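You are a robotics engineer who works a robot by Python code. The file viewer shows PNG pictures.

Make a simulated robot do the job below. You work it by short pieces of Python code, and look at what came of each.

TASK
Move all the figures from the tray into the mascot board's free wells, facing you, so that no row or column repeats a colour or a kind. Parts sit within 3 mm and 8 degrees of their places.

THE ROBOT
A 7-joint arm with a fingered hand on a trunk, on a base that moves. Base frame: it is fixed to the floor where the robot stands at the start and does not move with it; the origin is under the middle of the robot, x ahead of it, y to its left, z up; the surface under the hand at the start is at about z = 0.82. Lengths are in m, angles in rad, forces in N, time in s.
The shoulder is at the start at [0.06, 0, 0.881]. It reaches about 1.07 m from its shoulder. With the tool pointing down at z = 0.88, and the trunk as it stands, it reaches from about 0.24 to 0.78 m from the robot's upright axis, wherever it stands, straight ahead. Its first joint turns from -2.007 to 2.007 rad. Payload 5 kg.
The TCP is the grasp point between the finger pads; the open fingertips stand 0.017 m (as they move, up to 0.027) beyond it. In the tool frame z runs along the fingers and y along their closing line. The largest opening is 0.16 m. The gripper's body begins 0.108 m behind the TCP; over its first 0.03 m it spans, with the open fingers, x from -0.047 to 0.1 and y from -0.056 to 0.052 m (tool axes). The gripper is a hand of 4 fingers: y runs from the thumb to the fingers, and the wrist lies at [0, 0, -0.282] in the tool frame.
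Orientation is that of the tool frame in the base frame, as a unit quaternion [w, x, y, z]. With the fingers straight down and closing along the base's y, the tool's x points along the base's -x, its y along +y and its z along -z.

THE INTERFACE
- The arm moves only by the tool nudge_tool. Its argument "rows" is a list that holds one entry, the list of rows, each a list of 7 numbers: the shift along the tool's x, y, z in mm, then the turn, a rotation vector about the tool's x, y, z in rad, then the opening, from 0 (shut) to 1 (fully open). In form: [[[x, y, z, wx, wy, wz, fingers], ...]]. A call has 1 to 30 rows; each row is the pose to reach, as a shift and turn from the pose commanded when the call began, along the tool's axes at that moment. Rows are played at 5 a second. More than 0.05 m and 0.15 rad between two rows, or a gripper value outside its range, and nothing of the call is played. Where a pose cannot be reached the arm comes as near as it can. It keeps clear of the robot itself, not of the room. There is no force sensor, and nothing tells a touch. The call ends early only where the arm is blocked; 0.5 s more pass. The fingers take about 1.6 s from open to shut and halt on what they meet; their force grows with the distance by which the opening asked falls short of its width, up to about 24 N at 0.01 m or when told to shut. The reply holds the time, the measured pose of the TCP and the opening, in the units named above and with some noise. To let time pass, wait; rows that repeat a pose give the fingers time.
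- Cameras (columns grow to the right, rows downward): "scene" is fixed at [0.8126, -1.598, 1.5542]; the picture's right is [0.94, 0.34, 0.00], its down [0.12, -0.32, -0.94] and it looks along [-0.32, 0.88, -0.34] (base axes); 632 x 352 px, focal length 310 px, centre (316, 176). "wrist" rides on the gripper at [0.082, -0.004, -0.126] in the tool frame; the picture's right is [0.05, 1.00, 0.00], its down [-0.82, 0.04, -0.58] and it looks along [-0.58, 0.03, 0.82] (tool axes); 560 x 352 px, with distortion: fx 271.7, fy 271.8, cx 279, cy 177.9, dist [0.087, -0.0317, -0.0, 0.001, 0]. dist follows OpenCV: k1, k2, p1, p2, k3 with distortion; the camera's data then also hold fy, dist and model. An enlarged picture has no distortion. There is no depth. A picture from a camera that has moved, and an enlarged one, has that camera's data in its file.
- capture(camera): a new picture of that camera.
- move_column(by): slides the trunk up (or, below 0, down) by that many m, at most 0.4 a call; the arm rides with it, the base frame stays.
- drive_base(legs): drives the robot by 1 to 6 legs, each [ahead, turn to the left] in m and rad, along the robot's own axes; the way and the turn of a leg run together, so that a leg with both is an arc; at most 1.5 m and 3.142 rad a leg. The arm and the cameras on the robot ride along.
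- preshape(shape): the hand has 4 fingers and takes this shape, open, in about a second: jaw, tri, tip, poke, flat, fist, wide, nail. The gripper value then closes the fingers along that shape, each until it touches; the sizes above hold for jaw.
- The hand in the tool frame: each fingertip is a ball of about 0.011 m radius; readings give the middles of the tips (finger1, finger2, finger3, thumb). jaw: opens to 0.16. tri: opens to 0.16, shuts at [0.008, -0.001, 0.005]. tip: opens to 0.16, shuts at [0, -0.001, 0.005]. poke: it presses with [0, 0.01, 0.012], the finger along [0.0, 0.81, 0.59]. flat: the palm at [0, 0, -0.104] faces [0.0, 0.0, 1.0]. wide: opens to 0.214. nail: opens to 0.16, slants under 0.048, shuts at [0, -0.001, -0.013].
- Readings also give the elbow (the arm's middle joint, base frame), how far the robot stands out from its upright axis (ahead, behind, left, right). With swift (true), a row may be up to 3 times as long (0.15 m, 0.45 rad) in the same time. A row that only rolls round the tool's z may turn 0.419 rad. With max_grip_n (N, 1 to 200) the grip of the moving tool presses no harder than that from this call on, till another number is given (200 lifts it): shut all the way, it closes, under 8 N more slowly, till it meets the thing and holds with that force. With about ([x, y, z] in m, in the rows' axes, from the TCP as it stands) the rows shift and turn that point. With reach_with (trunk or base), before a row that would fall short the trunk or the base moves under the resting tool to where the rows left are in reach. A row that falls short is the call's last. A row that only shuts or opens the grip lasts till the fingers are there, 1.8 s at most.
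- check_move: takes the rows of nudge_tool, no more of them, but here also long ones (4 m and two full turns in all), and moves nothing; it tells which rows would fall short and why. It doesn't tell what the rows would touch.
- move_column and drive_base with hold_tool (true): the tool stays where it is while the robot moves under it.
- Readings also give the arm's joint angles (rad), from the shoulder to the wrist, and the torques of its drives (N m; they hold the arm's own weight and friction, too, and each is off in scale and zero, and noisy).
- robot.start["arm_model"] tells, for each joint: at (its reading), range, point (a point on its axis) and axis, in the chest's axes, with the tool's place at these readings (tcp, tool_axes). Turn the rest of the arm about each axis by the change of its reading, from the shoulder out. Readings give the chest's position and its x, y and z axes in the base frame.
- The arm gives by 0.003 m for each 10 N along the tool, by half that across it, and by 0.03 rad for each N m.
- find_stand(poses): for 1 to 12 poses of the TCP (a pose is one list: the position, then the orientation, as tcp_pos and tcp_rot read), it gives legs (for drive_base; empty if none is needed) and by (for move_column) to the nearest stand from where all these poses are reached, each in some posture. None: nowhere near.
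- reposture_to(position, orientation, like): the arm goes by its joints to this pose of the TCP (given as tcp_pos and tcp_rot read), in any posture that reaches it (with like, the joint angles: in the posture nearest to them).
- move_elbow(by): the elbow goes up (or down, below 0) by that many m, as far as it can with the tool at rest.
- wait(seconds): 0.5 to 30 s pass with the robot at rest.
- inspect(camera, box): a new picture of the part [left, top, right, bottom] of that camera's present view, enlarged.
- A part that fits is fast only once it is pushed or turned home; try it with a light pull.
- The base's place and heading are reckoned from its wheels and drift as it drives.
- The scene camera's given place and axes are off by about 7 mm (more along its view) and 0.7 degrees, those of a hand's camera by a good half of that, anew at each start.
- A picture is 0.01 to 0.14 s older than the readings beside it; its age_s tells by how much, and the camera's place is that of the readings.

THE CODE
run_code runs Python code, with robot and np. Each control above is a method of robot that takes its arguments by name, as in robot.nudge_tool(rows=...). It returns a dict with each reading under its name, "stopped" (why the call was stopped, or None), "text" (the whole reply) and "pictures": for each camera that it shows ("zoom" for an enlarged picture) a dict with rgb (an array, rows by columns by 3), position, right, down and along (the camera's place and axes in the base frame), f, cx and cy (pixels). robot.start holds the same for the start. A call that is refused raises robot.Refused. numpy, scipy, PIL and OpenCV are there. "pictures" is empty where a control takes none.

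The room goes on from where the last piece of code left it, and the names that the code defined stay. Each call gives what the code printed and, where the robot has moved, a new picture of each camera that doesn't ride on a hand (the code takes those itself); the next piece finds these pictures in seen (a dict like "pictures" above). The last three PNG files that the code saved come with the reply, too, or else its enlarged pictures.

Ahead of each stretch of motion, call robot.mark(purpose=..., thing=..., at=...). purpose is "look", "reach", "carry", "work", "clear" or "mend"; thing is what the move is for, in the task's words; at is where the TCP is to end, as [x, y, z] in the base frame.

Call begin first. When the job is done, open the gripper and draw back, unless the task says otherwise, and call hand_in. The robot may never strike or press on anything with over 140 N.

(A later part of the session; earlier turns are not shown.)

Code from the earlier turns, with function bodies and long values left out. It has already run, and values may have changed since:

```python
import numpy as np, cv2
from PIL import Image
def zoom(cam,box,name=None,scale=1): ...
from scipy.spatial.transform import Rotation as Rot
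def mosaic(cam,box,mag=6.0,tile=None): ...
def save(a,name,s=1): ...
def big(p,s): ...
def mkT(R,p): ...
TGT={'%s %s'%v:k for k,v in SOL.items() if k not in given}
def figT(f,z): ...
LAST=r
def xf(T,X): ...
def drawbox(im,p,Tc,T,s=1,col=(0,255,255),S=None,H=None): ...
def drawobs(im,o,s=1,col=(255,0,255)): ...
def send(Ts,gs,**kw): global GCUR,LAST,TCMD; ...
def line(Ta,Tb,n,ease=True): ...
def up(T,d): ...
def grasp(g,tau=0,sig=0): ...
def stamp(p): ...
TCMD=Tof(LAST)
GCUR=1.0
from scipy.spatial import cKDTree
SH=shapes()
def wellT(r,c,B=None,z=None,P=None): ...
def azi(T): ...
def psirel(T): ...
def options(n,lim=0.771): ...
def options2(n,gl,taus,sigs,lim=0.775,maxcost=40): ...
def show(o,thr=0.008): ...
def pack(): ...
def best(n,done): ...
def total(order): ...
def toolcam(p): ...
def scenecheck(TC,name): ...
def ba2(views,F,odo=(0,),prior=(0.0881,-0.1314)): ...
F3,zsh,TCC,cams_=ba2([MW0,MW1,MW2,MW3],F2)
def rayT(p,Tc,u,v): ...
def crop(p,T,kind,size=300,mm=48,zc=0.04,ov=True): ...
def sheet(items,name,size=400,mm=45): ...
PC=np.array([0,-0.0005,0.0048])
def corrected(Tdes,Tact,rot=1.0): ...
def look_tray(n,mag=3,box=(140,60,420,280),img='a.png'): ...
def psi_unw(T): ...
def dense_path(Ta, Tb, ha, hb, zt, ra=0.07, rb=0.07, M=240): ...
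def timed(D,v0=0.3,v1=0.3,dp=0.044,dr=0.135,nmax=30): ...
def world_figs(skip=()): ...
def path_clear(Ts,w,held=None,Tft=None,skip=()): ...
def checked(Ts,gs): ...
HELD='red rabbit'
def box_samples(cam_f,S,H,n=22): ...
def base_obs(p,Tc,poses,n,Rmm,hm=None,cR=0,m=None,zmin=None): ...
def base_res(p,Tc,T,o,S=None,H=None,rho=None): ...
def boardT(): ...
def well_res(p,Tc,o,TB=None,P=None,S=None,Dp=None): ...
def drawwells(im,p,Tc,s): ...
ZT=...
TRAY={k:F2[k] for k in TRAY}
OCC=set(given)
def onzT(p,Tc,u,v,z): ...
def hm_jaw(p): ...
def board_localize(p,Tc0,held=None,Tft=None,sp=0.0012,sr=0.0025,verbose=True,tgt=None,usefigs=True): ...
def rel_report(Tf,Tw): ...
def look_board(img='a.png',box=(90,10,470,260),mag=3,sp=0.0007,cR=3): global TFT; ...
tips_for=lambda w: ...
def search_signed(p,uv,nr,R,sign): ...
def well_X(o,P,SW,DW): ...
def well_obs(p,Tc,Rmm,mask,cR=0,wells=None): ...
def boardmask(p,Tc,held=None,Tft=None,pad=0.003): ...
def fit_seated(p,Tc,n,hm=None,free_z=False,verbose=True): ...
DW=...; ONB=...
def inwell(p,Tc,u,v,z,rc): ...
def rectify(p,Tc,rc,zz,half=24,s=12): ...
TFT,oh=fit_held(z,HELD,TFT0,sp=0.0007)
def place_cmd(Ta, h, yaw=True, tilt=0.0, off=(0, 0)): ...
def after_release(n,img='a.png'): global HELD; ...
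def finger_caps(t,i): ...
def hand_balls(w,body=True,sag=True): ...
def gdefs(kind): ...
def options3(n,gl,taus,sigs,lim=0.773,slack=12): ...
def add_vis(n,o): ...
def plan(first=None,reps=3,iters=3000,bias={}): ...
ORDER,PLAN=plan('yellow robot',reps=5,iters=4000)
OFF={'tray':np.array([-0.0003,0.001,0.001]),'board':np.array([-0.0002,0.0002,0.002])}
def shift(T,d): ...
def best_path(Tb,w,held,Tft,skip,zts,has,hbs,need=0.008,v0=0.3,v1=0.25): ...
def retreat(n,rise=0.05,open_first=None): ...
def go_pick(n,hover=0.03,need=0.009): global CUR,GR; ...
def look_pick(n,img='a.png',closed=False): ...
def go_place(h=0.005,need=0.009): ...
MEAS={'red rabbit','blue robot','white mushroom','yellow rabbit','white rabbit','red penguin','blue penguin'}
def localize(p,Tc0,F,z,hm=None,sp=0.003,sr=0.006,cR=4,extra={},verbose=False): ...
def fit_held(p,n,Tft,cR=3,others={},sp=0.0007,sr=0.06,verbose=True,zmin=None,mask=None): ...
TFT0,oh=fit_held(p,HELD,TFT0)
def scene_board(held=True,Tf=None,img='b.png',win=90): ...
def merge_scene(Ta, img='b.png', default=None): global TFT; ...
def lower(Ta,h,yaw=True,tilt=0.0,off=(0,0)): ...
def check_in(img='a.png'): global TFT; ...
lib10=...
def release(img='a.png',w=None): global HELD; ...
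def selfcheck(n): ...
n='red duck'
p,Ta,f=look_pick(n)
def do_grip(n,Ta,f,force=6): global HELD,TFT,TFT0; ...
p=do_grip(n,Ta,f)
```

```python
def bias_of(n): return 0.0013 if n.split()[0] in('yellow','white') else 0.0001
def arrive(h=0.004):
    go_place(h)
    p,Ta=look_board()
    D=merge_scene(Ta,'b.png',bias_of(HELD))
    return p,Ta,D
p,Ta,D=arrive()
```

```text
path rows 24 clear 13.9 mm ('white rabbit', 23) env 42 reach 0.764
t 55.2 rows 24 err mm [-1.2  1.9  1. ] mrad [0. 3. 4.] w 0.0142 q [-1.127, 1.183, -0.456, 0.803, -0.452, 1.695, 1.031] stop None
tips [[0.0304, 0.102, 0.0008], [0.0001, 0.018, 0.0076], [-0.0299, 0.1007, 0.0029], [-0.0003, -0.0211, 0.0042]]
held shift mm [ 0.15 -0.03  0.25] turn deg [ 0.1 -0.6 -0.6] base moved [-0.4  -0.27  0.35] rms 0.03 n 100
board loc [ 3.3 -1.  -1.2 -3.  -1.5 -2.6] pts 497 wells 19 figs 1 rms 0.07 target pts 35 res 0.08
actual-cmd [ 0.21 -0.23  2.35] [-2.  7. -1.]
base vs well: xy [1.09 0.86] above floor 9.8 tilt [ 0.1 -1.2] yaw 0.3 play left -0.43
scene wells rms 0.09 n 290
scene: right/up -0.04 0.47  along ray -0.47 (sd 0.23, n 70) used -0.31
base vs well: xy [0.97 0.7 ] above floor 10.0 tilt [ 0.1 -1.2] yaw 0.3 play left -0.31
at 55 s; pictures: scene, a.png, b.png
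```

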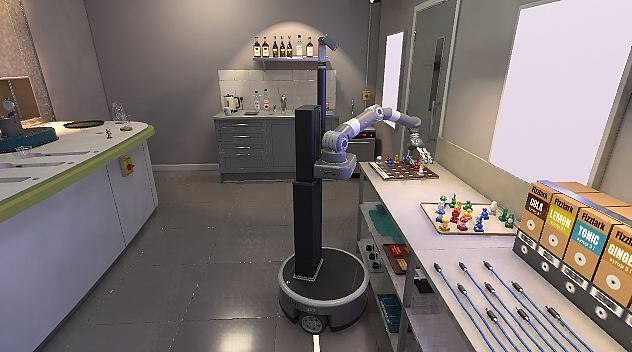

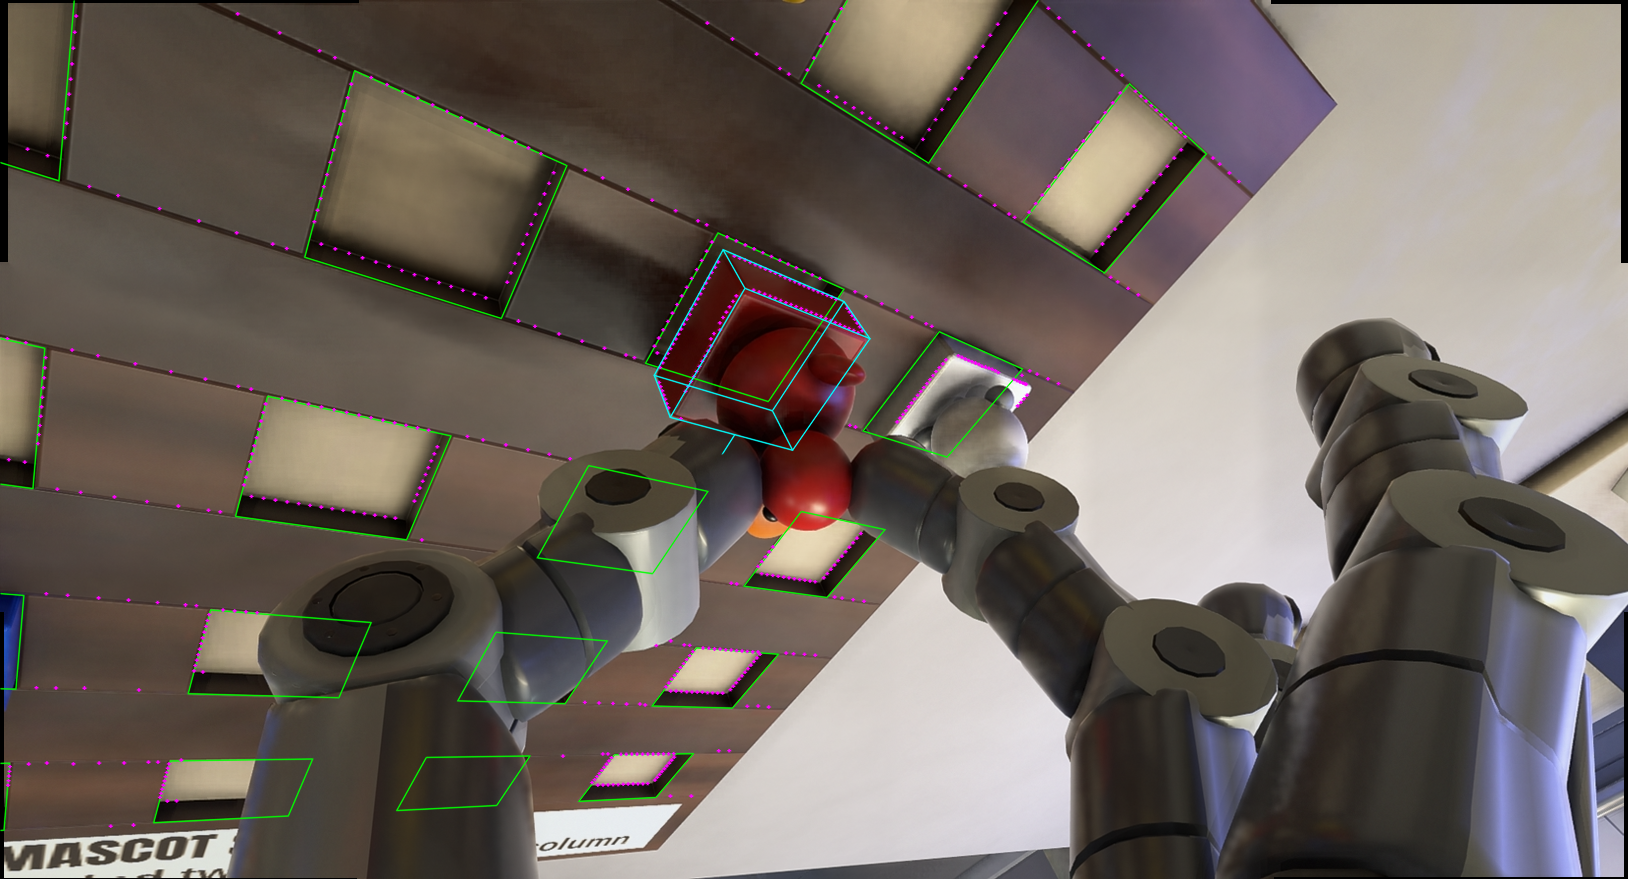

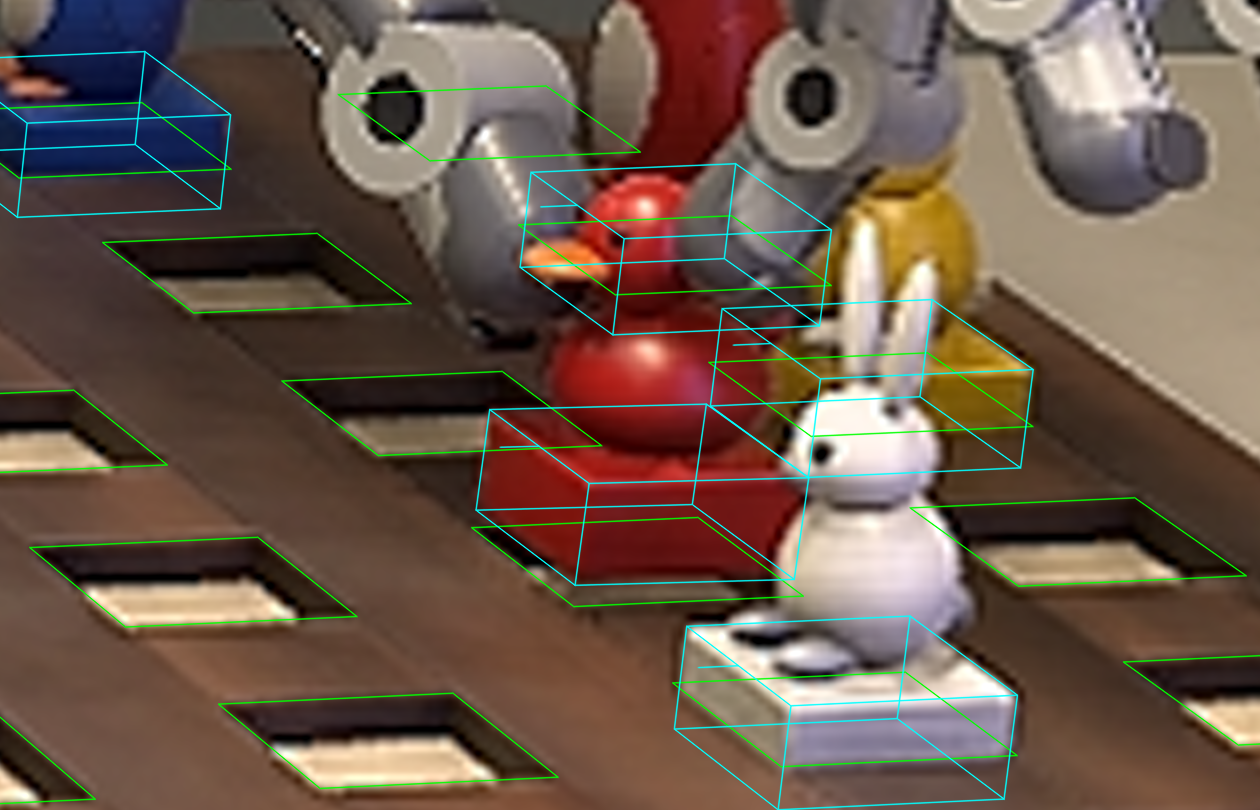

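```python
def relook(img='a.png'):
    # same pose in the pinch as merged before: only the camera's place is measured anew
    global TFT
    keep=TFT.copy();keep0=TFT_raw.copy()
    p,Ta=look_board(img)
    d=TFT[:3,3]-keep0[:3,3];cam=TCC[:3,3];ry=keep[:3,3]-cam;ry/=np.linalg.norm(ry);d=d-ry*(d@ry)
    TFT=mkT(TFT[:3,:3],keep[:3,3]+d)
    D=rel_report(Ta@TFT,wellT(*TGT[HELD]));return p,Ta,D
TFT_raw,_=fit_held(p,HELD,TFT0,verbose=False)
lower(Ta,DW+0.0014)
p,Ta,D=relook()
```

```text
t 56.0 rows 3 err mm [-1.8  1.6  0.7] mrad [1. 3. 8.] w 0.0141 q [-1.124, 1.192, -0.456, 0.791, -0.452, 1.698, 1.03] stop None
held shift mm [ 0.04 -0.05  0.1 ] turn deg [-0.3 -0.4 -0.5] base moved [-0.36  0.04  0.25] rms 0.03 n 103
board loc [ 3.2  0.8 -0.6 -3.8 -1.7 -0.8] pts 497 wells 19 figs 1 rms 0.07 target pts 23 res 0.05
actual-cmd [ 0.48 -0.04  2.44] [-1.  7.  4.]
base vs well: xy [-0.48  0.25] above floor 8.2 tilt [ 0.3 -0.7] yaw 0.4 play left 0.14
base vs well: xy [-0.55  0.15] above floor 8.4 tilt [ 0.3 -0.7] yaw 0.4 play left 0.07
at 56 s; pictures: scene, a.png
```

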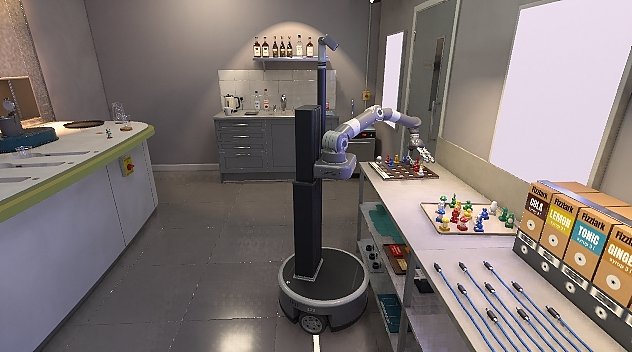

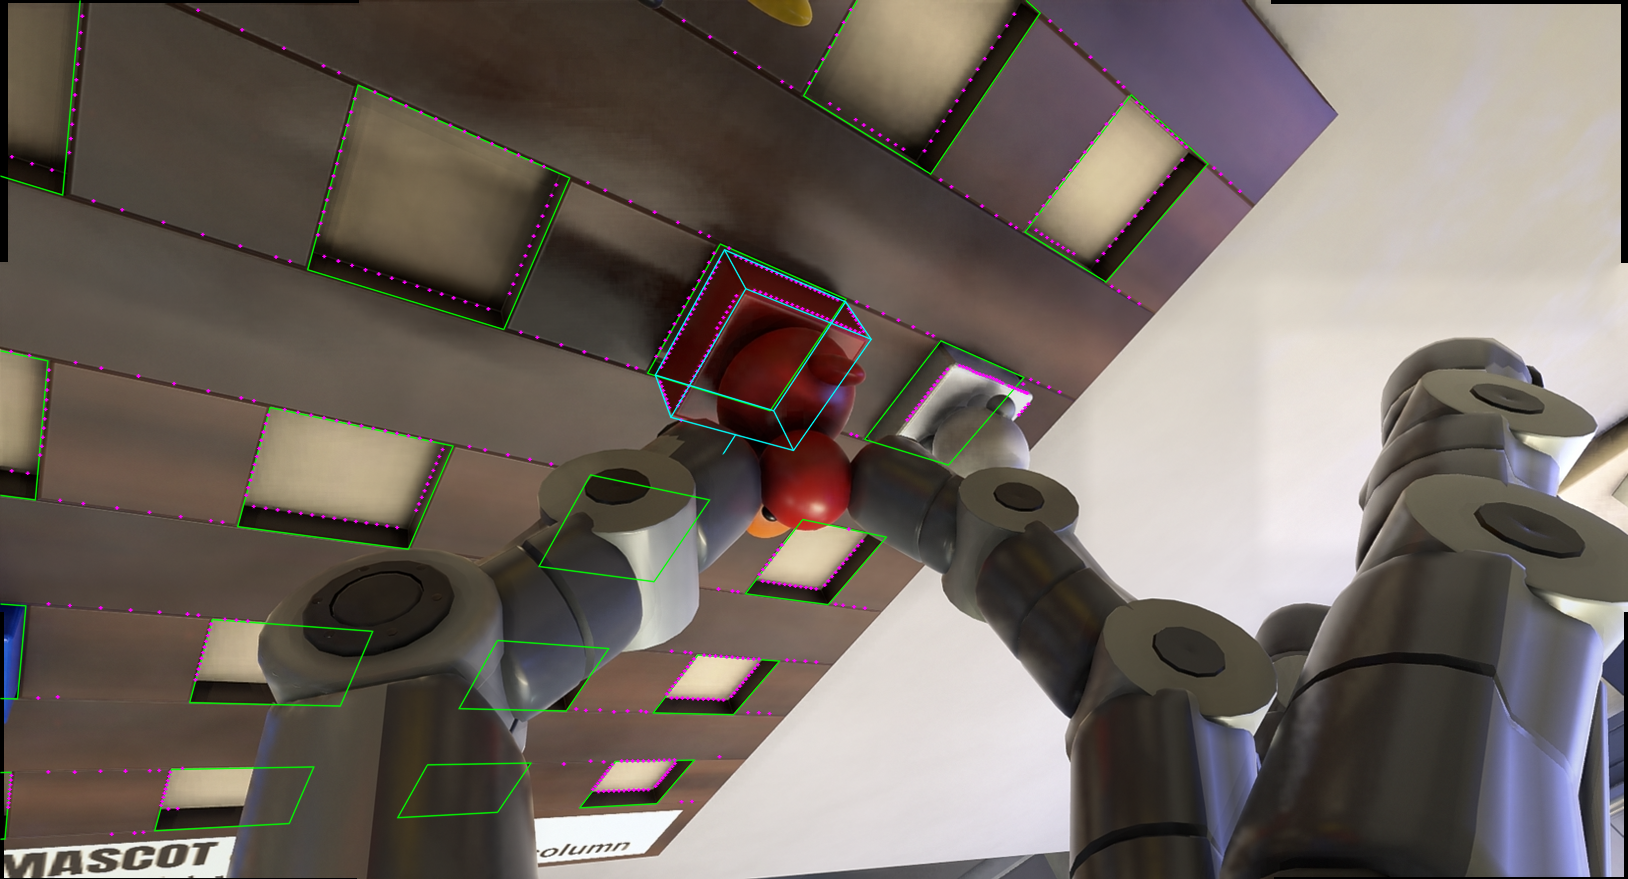

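```python
def insert(Ta,off=(0.0002,0),yaw=False):
    Tb=place_cmd(Ta,0.0005,yaw,0,off);now=(np.linalg.inv(wellT(*TGT[HELD]))@Ta@TFT)[2,3];dz=now-0.0005;gap=max(now-DW,0)
    ks=[max(gap-0.001,0.0003),gap+0.0015,gap+0.004,dz]
    Ts=[up(Tb,dz-k) for k in ks];send(Ts,[0]*len(Ts))
    return check_in()
p,Ta=insert(Ta)
H1=zoom('scene',[385,145,445,185],'b.png',2)
```

```text
t 57.1 rows 4 err mm [-1.7  0.8  2.1] mrad [1. 3. 8.] w 0.0141 q [-1.126, 1.197, -0.452, 0.799, -0.445, 1.681, 1.042] stop None
board loc [ 3.7 -0.1  0.2 -2.8 -0.7 -0.5] pts 471 wells 19 figs 1 rms 0.07 
if it has not moved in the pinch: base vs well: xy [0.65 0.52] above floor 1.0 tilt [ 0.3 -0.8] yaw 0.3 play left -0.01
held shift mm [-0.04  0.02 -0.05] turn deg [-0.2 -0.3 -0.5] base moved [-0.36  0.07  0.06] rms 0.05 n 50
base vs well: xy [0.93 0.75] above floor 1.0 tilt [ 0.6 -1.1] yaw 0.7 play left -0.42
at 57 s; pictures: scene, a.png, b.png
```

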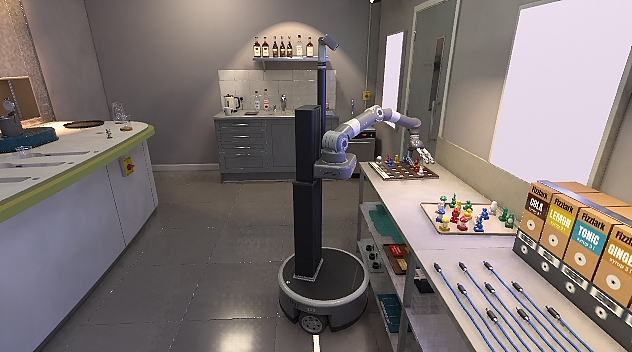

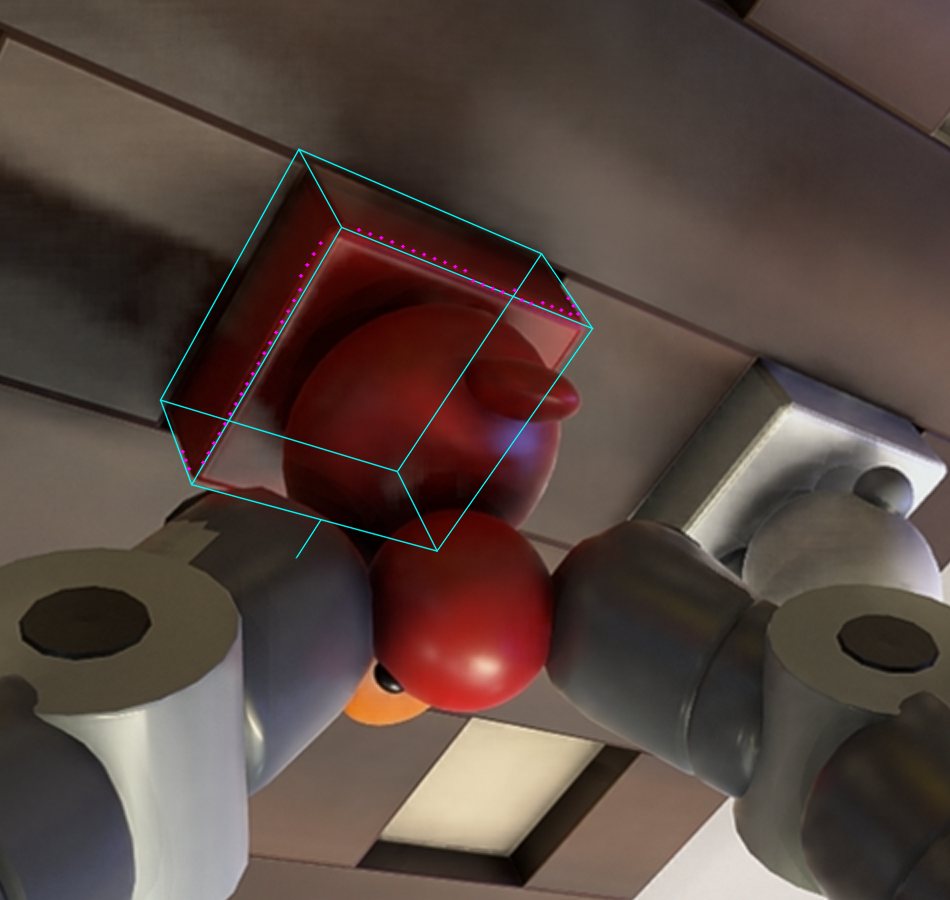

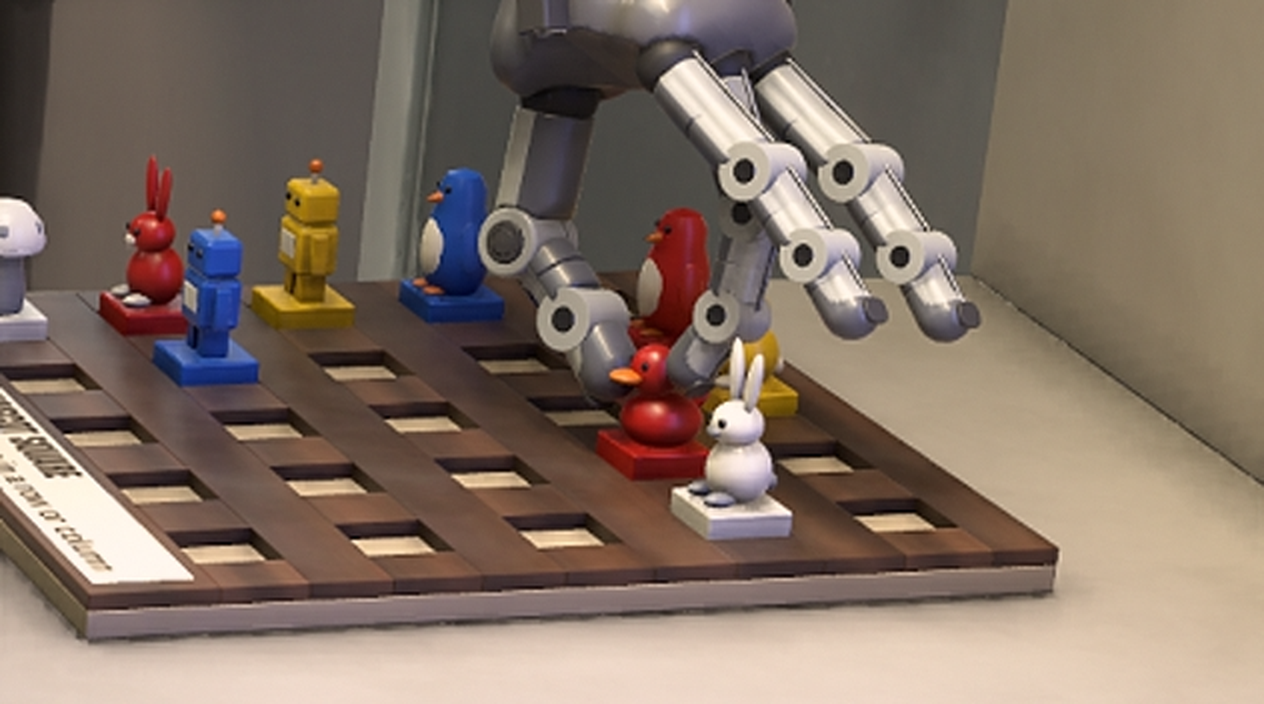

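```python
p=release('c.png')
n='white duck';go_pick(n)
p,Ta,f=look_pick(n)
```

```text
t 59.2 rows 4 err mm [-1.2 -0.7  0.9] mrad [1. 1. 9.] w 0.0294 q [-1.129, 1.147, -0.466, 0.798, -0.476, 1.745, 0.995] stop None
board loc [ 2.3 -0.1 -1.7 -0.7 -1.9 -1.2] pts 497 wells 18 figs 2 rms 0.06 
red duck in well: xy [0.23 0.42] z -0.14 yaw 1.0 n 59 rms 0.02
red duck in well: xy [0.16 0.34] z -0.00 yaw 1.0 n 59 rms 0.02
path rows 22 clear 21.7 mm ('red duck', 0) env 78 reach 0.769
t 64.2 rows 22 err mm [-0.7  0.1  0.4] mrad [0. 4. 4.] w 0.0295 q [0.138, 1.218, -0.372, 0.609, -0.127, 1.62, 0.087] stop None
loc 7 [ 2.6 -0.1  0.3 -0.9  2.1 -0.2] rms 0.09
fig vs map [-0.35 -0.54  0.03] rms 0.12 n 112 actual-cmd [ 0.3 -0.7 -0.3] [-3.  8.  5.]
at 64 s; pictures: scene, c.png, a.png
```

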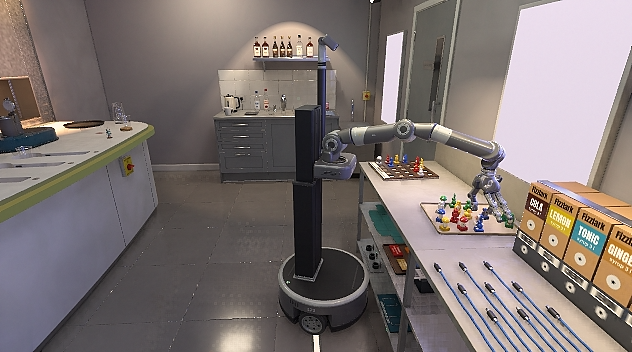

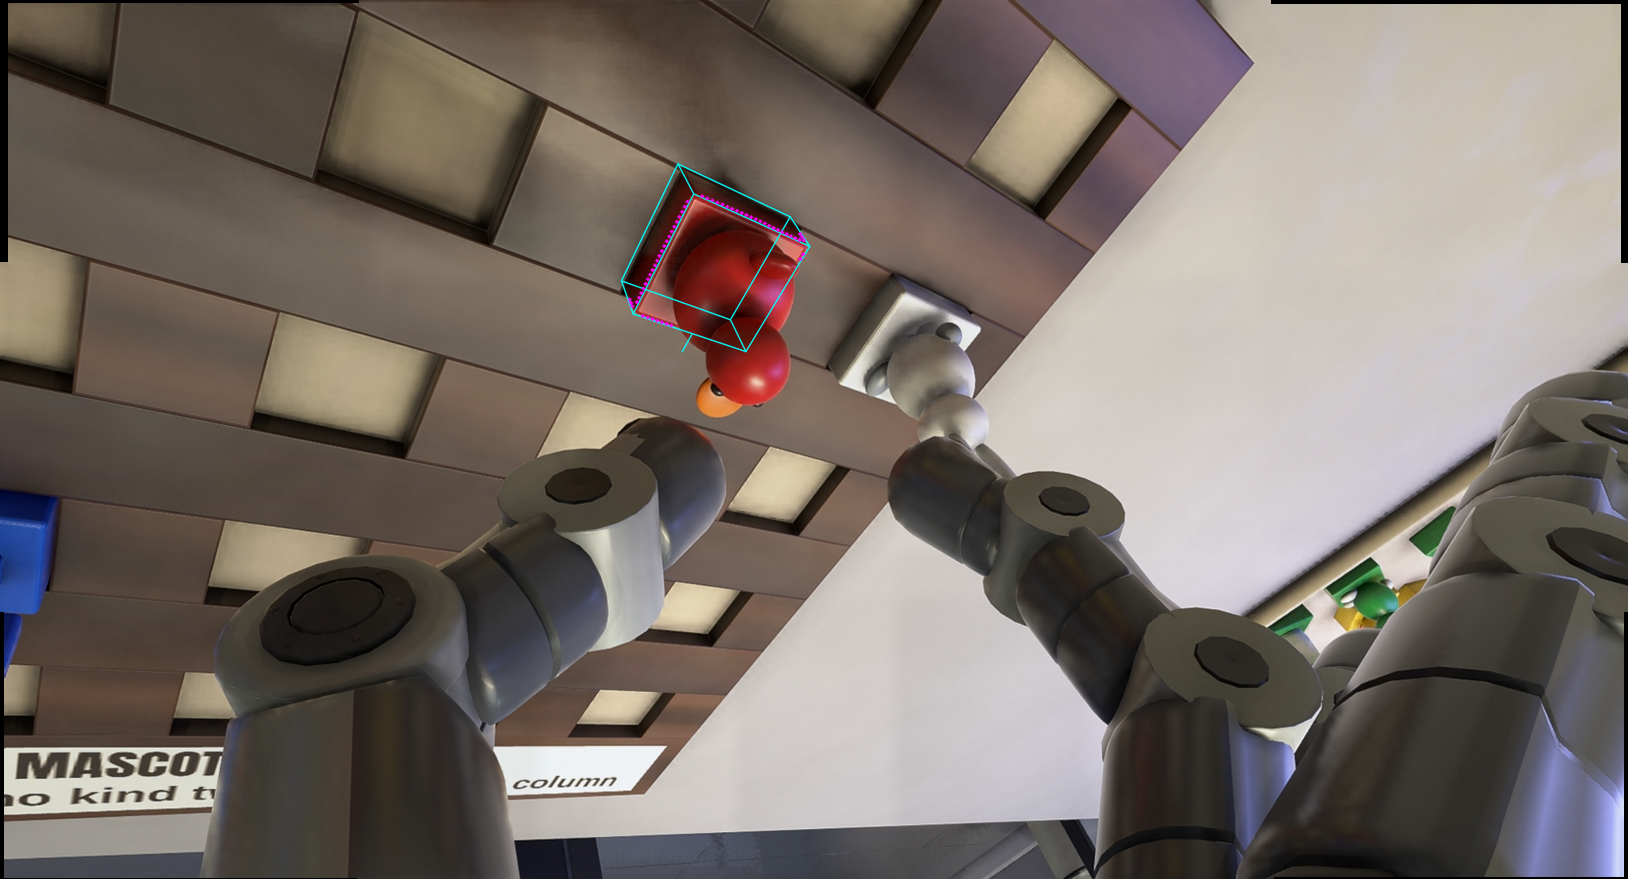

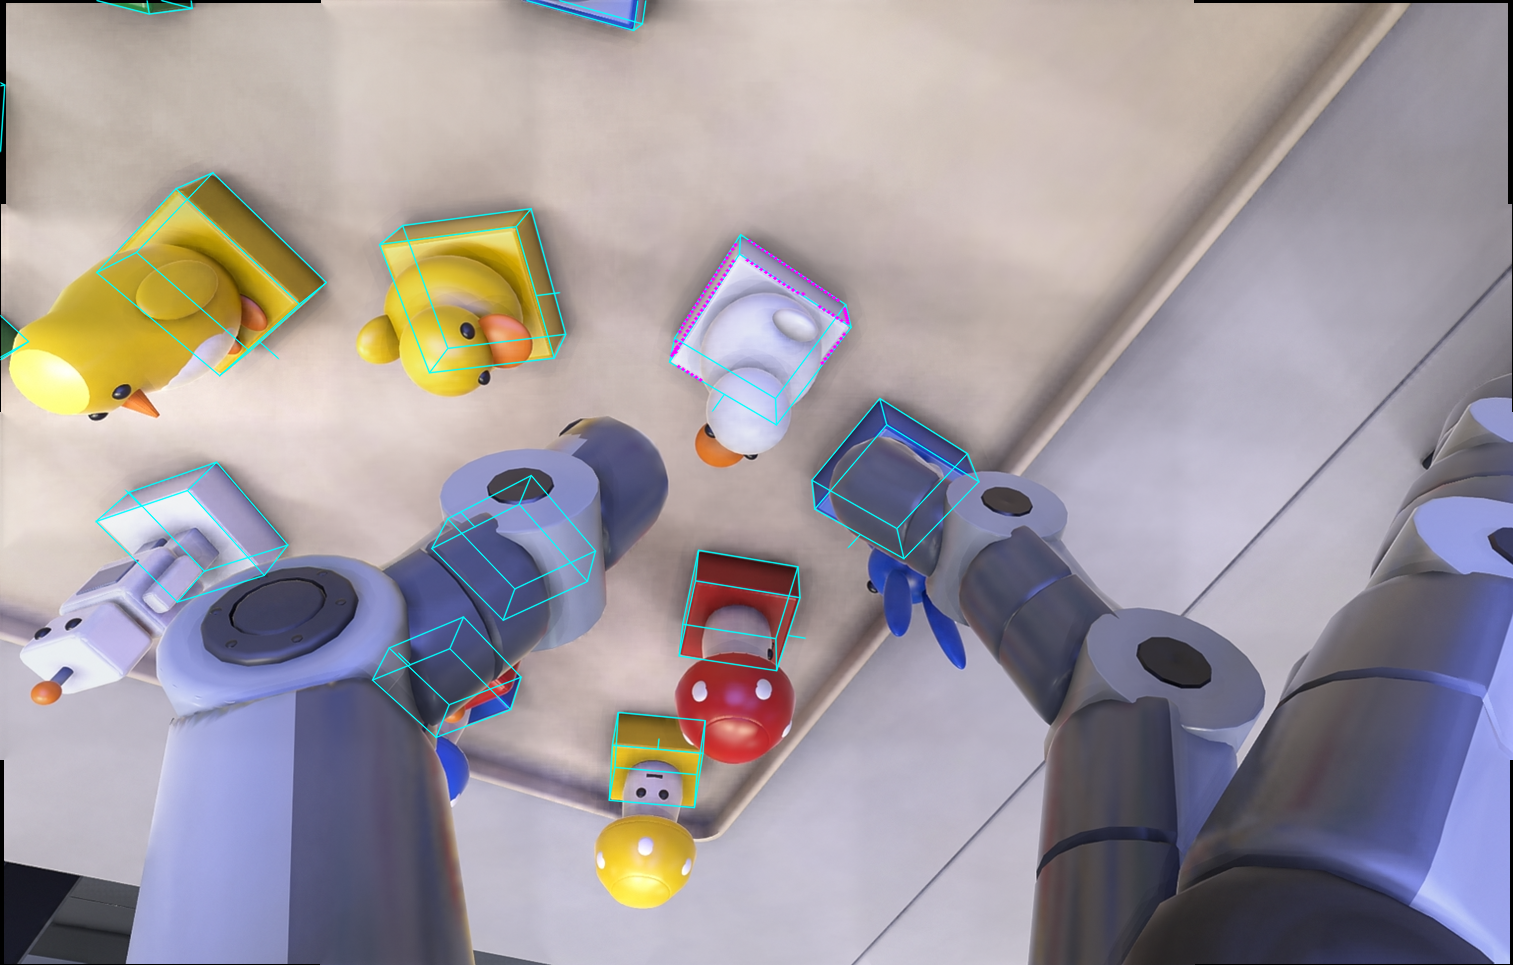

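```python
def grip_ok(n):
    pp=xf(TFT,np.array(PLAN[n]['g'][1])/1000)-PC;w=LAST['gripper_width'];D=np.linalg.inv(np.linalg.inv(GR))@TFT
    ang=np.degrees(np.linalg.norm(Rot.from_matrix((GR@TFT)[:3,:3]).as_rotvec()))
    print('grip: off',np.round(pp*1e3,1),'turned %.1f'%ang,'width',w)
    return np.linalg.norm(pp)<0.0035 and ang<7 and abs(w-2*PLAN[n]['g'][2]/1000+0.003)<0.004
def arrive(h=0.004):
    global TFT_raw
    go_place(h)
    p,Ta=look_board();TFT_raw=TFT.copy()
    D=merge_scene(Ta,'b.png',bias_of(HELD))
    return p,Ta,D
p=do_grip(n,Ta,f);Image.open('b.png').save('c.png')
if grip_ok(n): p,Ta,D=arrive()
```

```text
t 66.6 rows 5 err mm [ 0.5 -0.6 -0.4] mrad [1. 3. 4.] w 0.0148 q [0.138, 1.243, -0.358, 0.639, -0.098, 1.543, 0.115] stop None
tips [[0.0295, 0.1144, -0.006], [-0.0001, 0.0176, 0.007], [-0.0296, 0.1145, -0.0054], [-0.0007, -0.021, 0.0034]]
loc 5 [ 1.3 -0.7 -0.6 -0.2  0.2 -0.5] rms 0.07
fig vs map [-0.84 -0.56  0.44] rms 0.06 n 108 actual-cmd [ 2.  -0.8 -0.8] [-0.  4.  6.]
pinch point in tool [-1.57 -1.99  4.33]
held shift mm [-0.37  0.66 -0.26] turn deg [1.  0.7 0.1] base moved [ 0.17 -0.11 -0.29] rms 0.05 n 109
grip: off [-2.  -0.8 -0.7] turned 1.1 width 0.0148
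path rows 27 clear 15.9 mm ('yellow duck', 0) env 79 reach 0.768
t 72.5 rows 27 err mm [-1.2 -0.5  1.8] mrad [ 0.  7. -3.] w 0.0145 q [-1.171, 0.983, -0.272, 1.087, -0.126, 1.314, 1.194] stop None
tips [[0.0297, 0.1003, 0.0033], [-0.0001, 0.0176, 0.007], [-0.0301, 0.0941, 0.0037], [0.0001, -0.0195, 0.0035]]
held shift mm [ 0.54  0.47 -0.34] turn deg [ 0.4  0.  -0.3] base moved [ 0.56  0.11 -0.34] rms 0.06 n 107
board loc [ 3.1 -1.3 -2.5 -1.4  1.2 -2.7] pts 509 wells 20 figs 4 rms 0.04 target pts 32 res 0.14
actual-cmd [ 1.01 -1.43  2.47] [-1.  9. -1.]
base vs well: xy [-0.04  1.88] above floor 10.5 tilt [-0.6 -0.7] yaw 0.2 play left -1.22
scene wells rms 0.09 n 277
scene: right/up -0.29 1.19  along ray -1.12 (sd 0.26, n 81) used -0.38
base vs well: xy [-0.19  1.78] above floor 10.9 tilt [-0.6 -0.7] yaw 0.2 play left -1.12
at 72 s; pictures: scene, c.png, a.png, b.png
```

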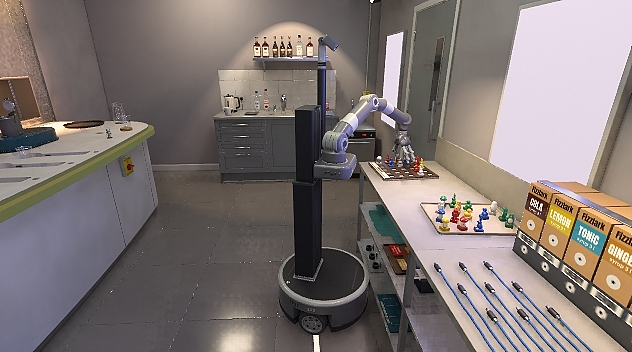

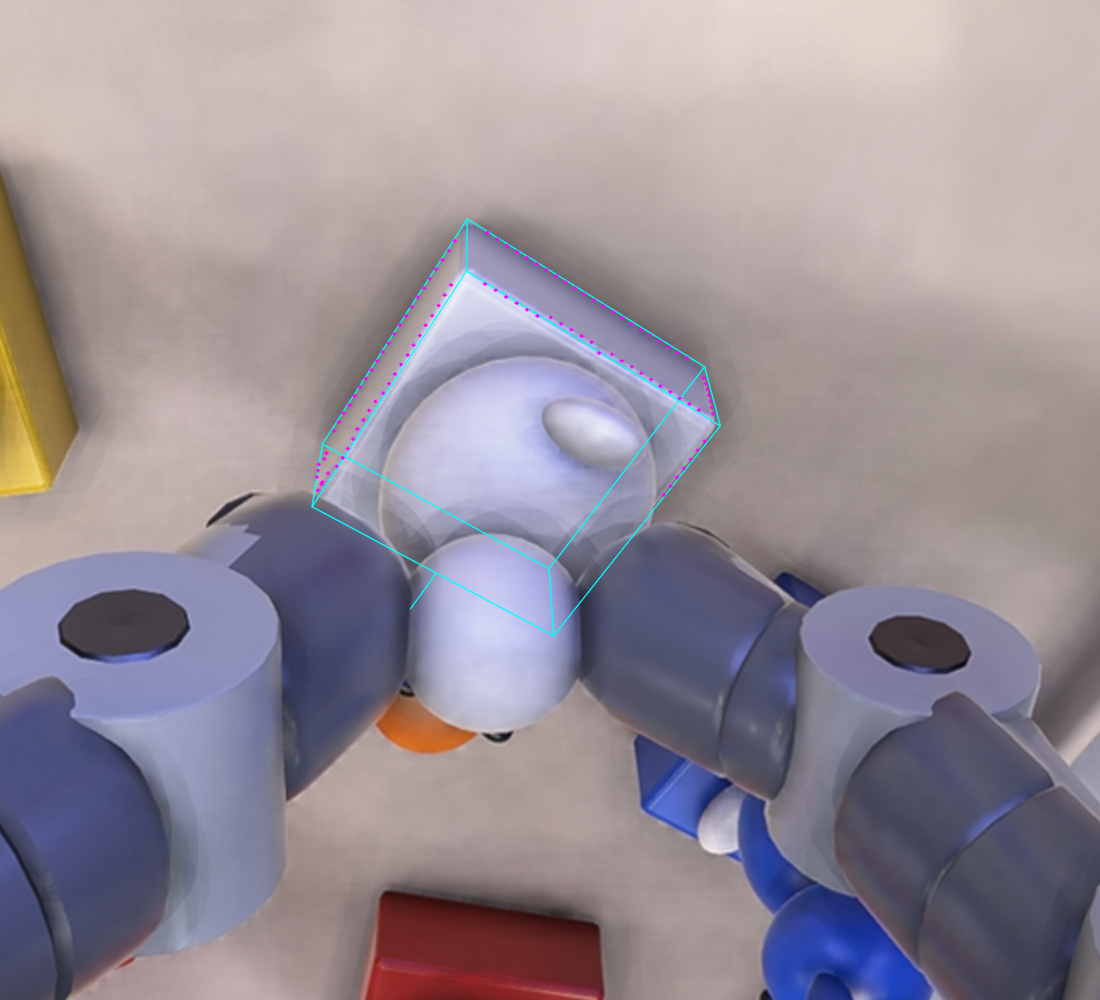

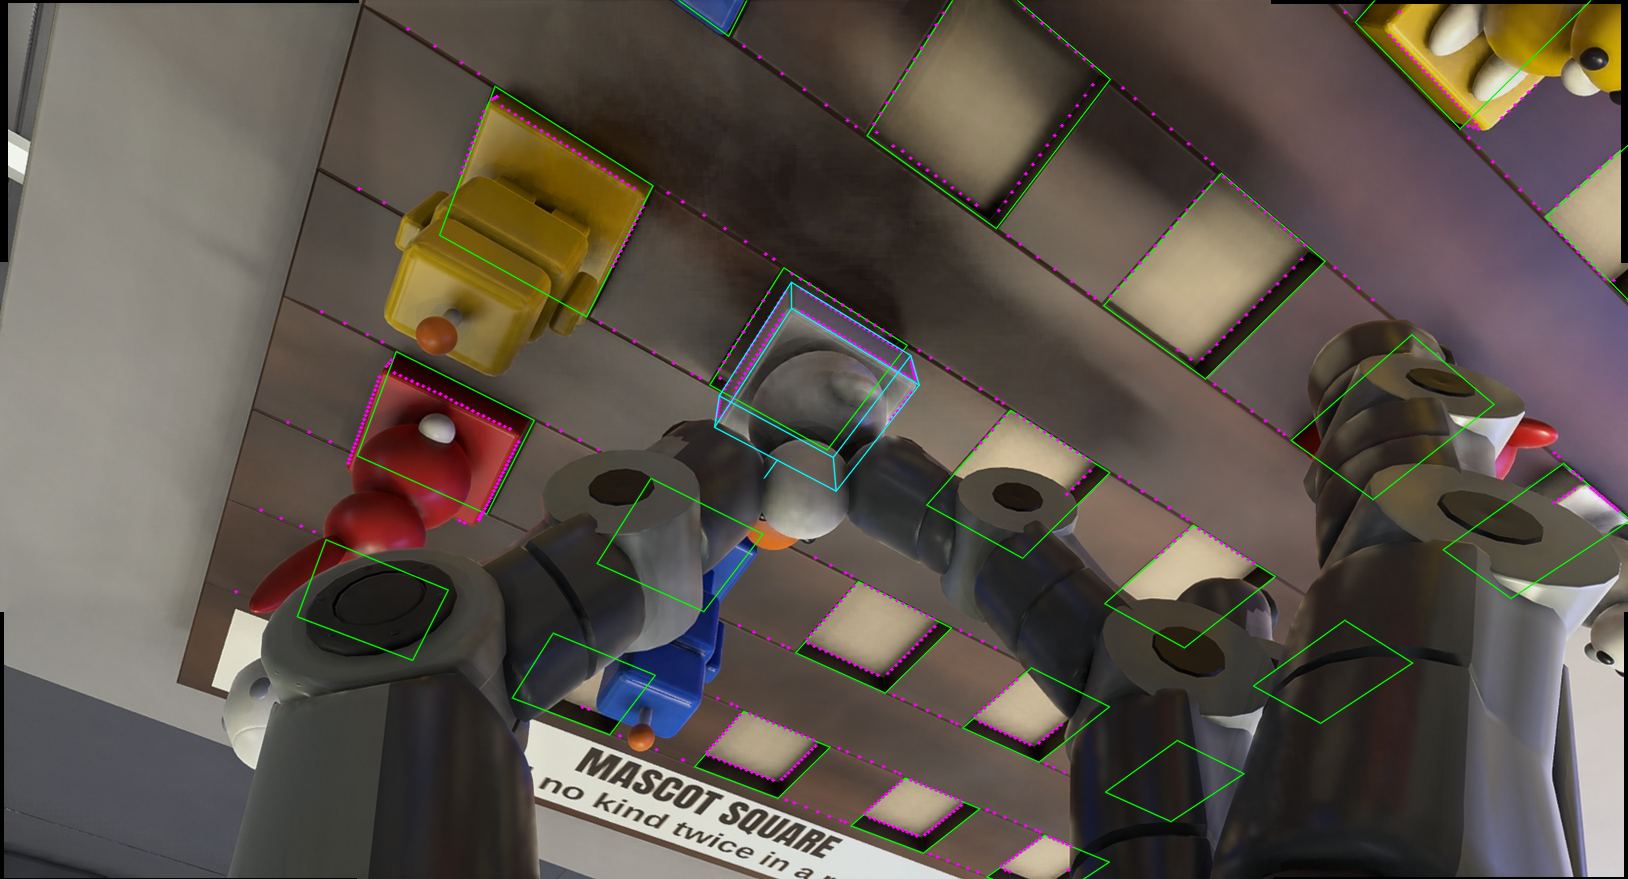

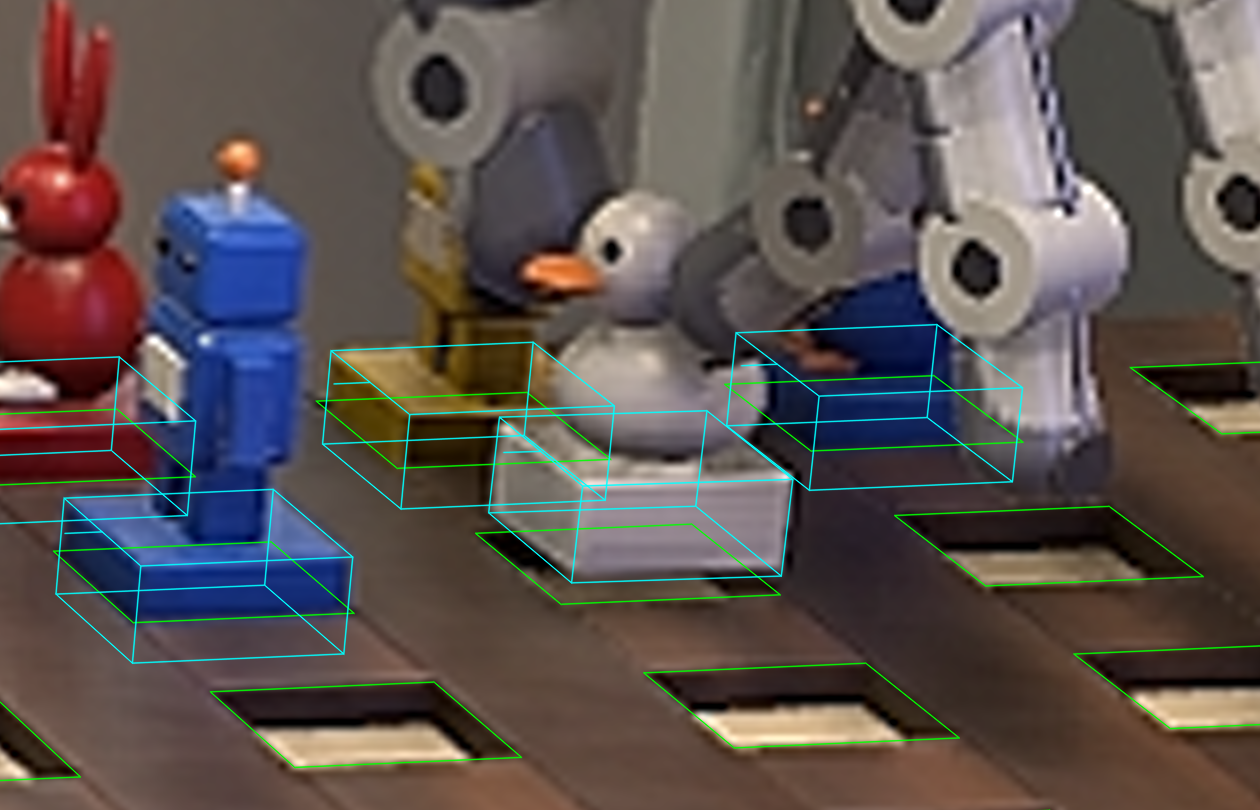

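```python
def seat(Ta,D):
    # returns True when the base is down in the well
    if np.abs(D[:2,3]).max()>0.00045 or D[2,3]-DW>0.0045 or abs(np.arctan2(D[1,0],D[0,0]))>0.012:
        lower(Ta,DW+0.0014);p,Ta,D=relook('c.png')
    if np.abs(D[:2,3]).max()>0.0012: print('not lined up');return False,Ta,D
    p,Ta=insert(Ta,off=(0,0));D=np.linalg.inv(wellT(*TGT[HELD]))@Ta@p['Tft']
    tilt=np.degrees(np.arccos(min(1,D[2,2])));ok=D[2,3]<0.0028 and tilt<4 and np.abs(D[:2,3]).max()<0.002
    print('seated' if ok else 'NOT seated','tilt %.1f'%tilt);return ok,Ta,D
ok,Ta,D=seat(Ta,D)
H1=zoom('scene',[365,145,445,190],'b.png',2)
```

```text
t 73.5 rows 3 err mm [-2.6 -0.   1.4] mrad [3. 6. 2.] w 0.0145 q [-1.175, 0.99, -0.271, 1.082, -0.124, 1.311, 1.199] stop None
held shift mm [ 0.57  0.43 -0.31] turn deg [ 0.4 -0.1 -0.3] base moved [ 0.51  0.12 -0.3 ] rms 0.06 n 108
board loc [ 2.  -0.8 -1.6 -1.1  0.7 -2. ] pts 475 wells 20 figs 3 rms 0.04 target pts 19 res 0.18
actual-cmd [-0.05 -0.48  2.23] [0. 9. 3.]
base vs well: xy [ 0.65 -1.24] above floor 7.6 tilt [-0.5 -0.7] yaw 0.2 play left -0.57
base vs well: xy [ 0.48 -1.35] above floor 7.9 tilt [-0.5 -0.7] yaw 0.2 play left -0.68
not lined up
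at 74 s; pictures: scene, c.png, b.png
```

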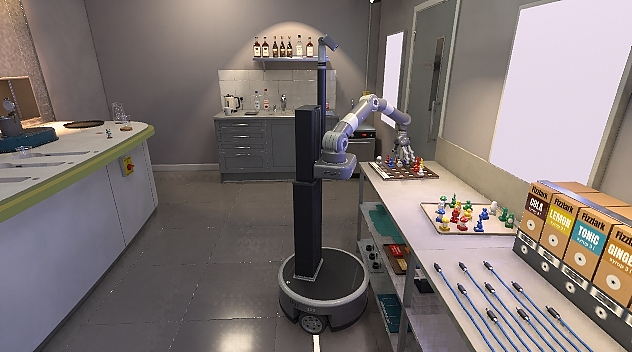

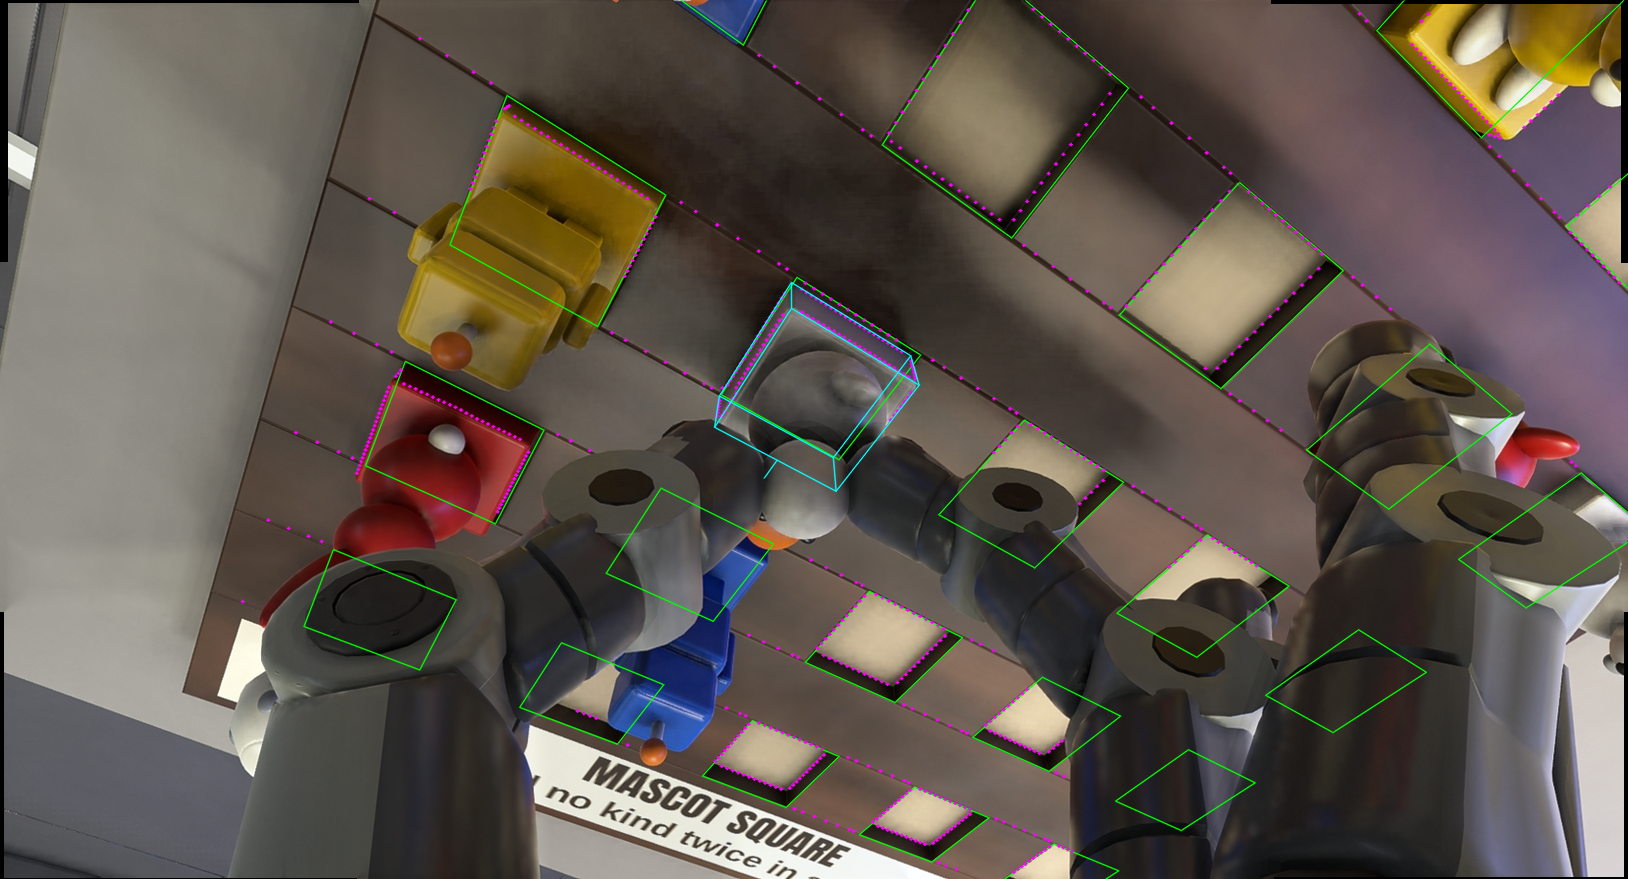

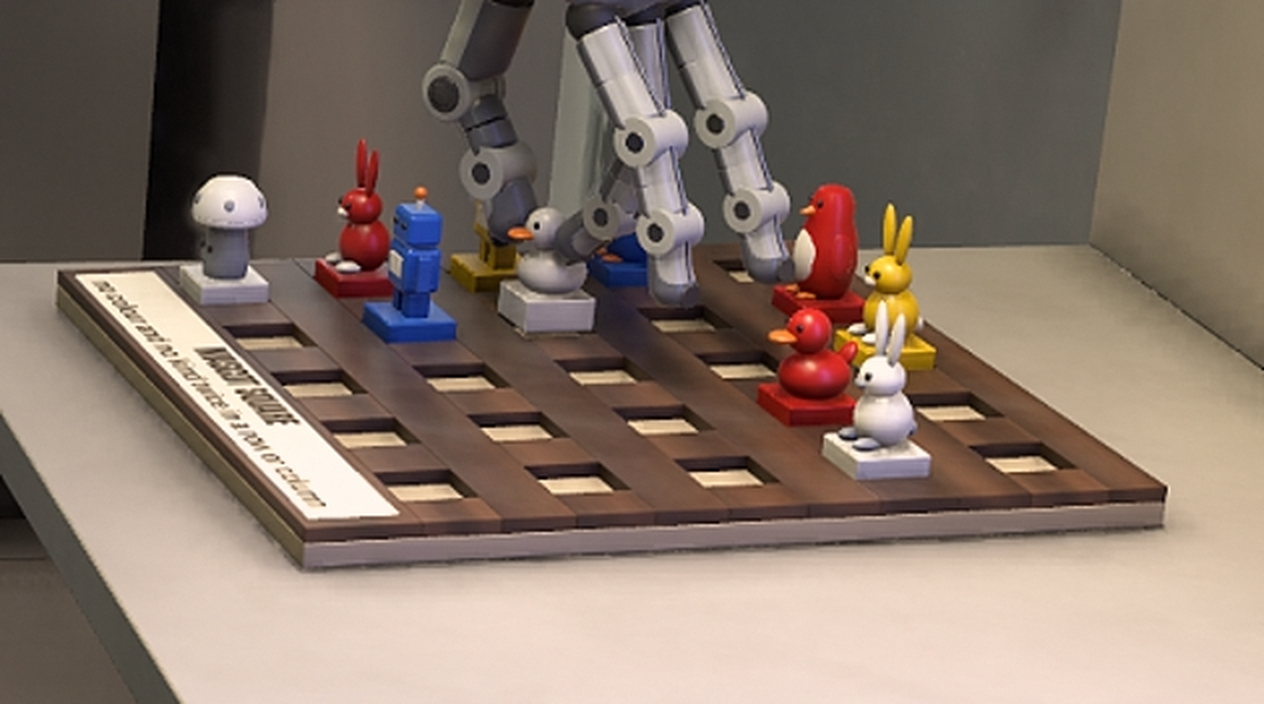

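```python
def seat(Ta,D,gain=0.68,second=True):
    if second and (np.abs(D[:2,3]).max()>0.0009 or D[2,3]-DW>0.006 or abs(np.arctan2(D[1,0],D[0,0]))>0.012):
        lower(Ta,DW+0.0015,off=D[:2,3]*(1-gain));p,Ta,D=relook('c.png')
    if np.abs(D[:2,3]).max()>0.0015: print('not lined up');return False,Ta,D
    p,Ta=insert(Ta,off=D[:2,3]*(1-gain));D=np.linalg.inv(wellT(*TGT[HELD]))@Ta@p['Tft']
    tilt=np.degrees(np.arccos(min(1,D[2,2])));ok=D[2,3]<0.0028 and tilt<4 and np.abs(D[:2,3]).max()<0.002
    print('seated' if ok else 'NOT seated','tilt %.1f'%tilt);return ok,Ta,D
ok,Ta,D=seat(Ta,D,second=False)
H1=zoom('scene',[365,145,445,190],'b.png',2)
```

```text
t 74.8 rows 4 err mm [-1.9  0.2  1.1] mrad [3. 6. 2.] w 0.0142 q [-1.171, 0.998, -0.269, 1.086, -0.119, 1.297, 1.201] stop None
board loc [ 2.3 -1.4 -1.9  0.3  1.4 -1.1] pts 451 wells 20 figs 4 rms 0.06 
if it has not moved in the pinch: base vs well: xy [0.14 0.15] above floor 0.4 tilt [-0.6 -0.7] yaw 0.2 play left 0.51
held shift mm [ 0.24  0.08 -0.34] turn deg [0.7 0.7 0.2] base moved [ 0.78 -0.46 -0.37] rms 0.06 n 57
base vs well: xy [-0.31 -0.64] above floor 0.8 tilt [-1.5 -0.5] yaw 0.1 play left 0.07
seated tilt 1.6
at 75 s; pictures: scene, a.png, b.png
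```

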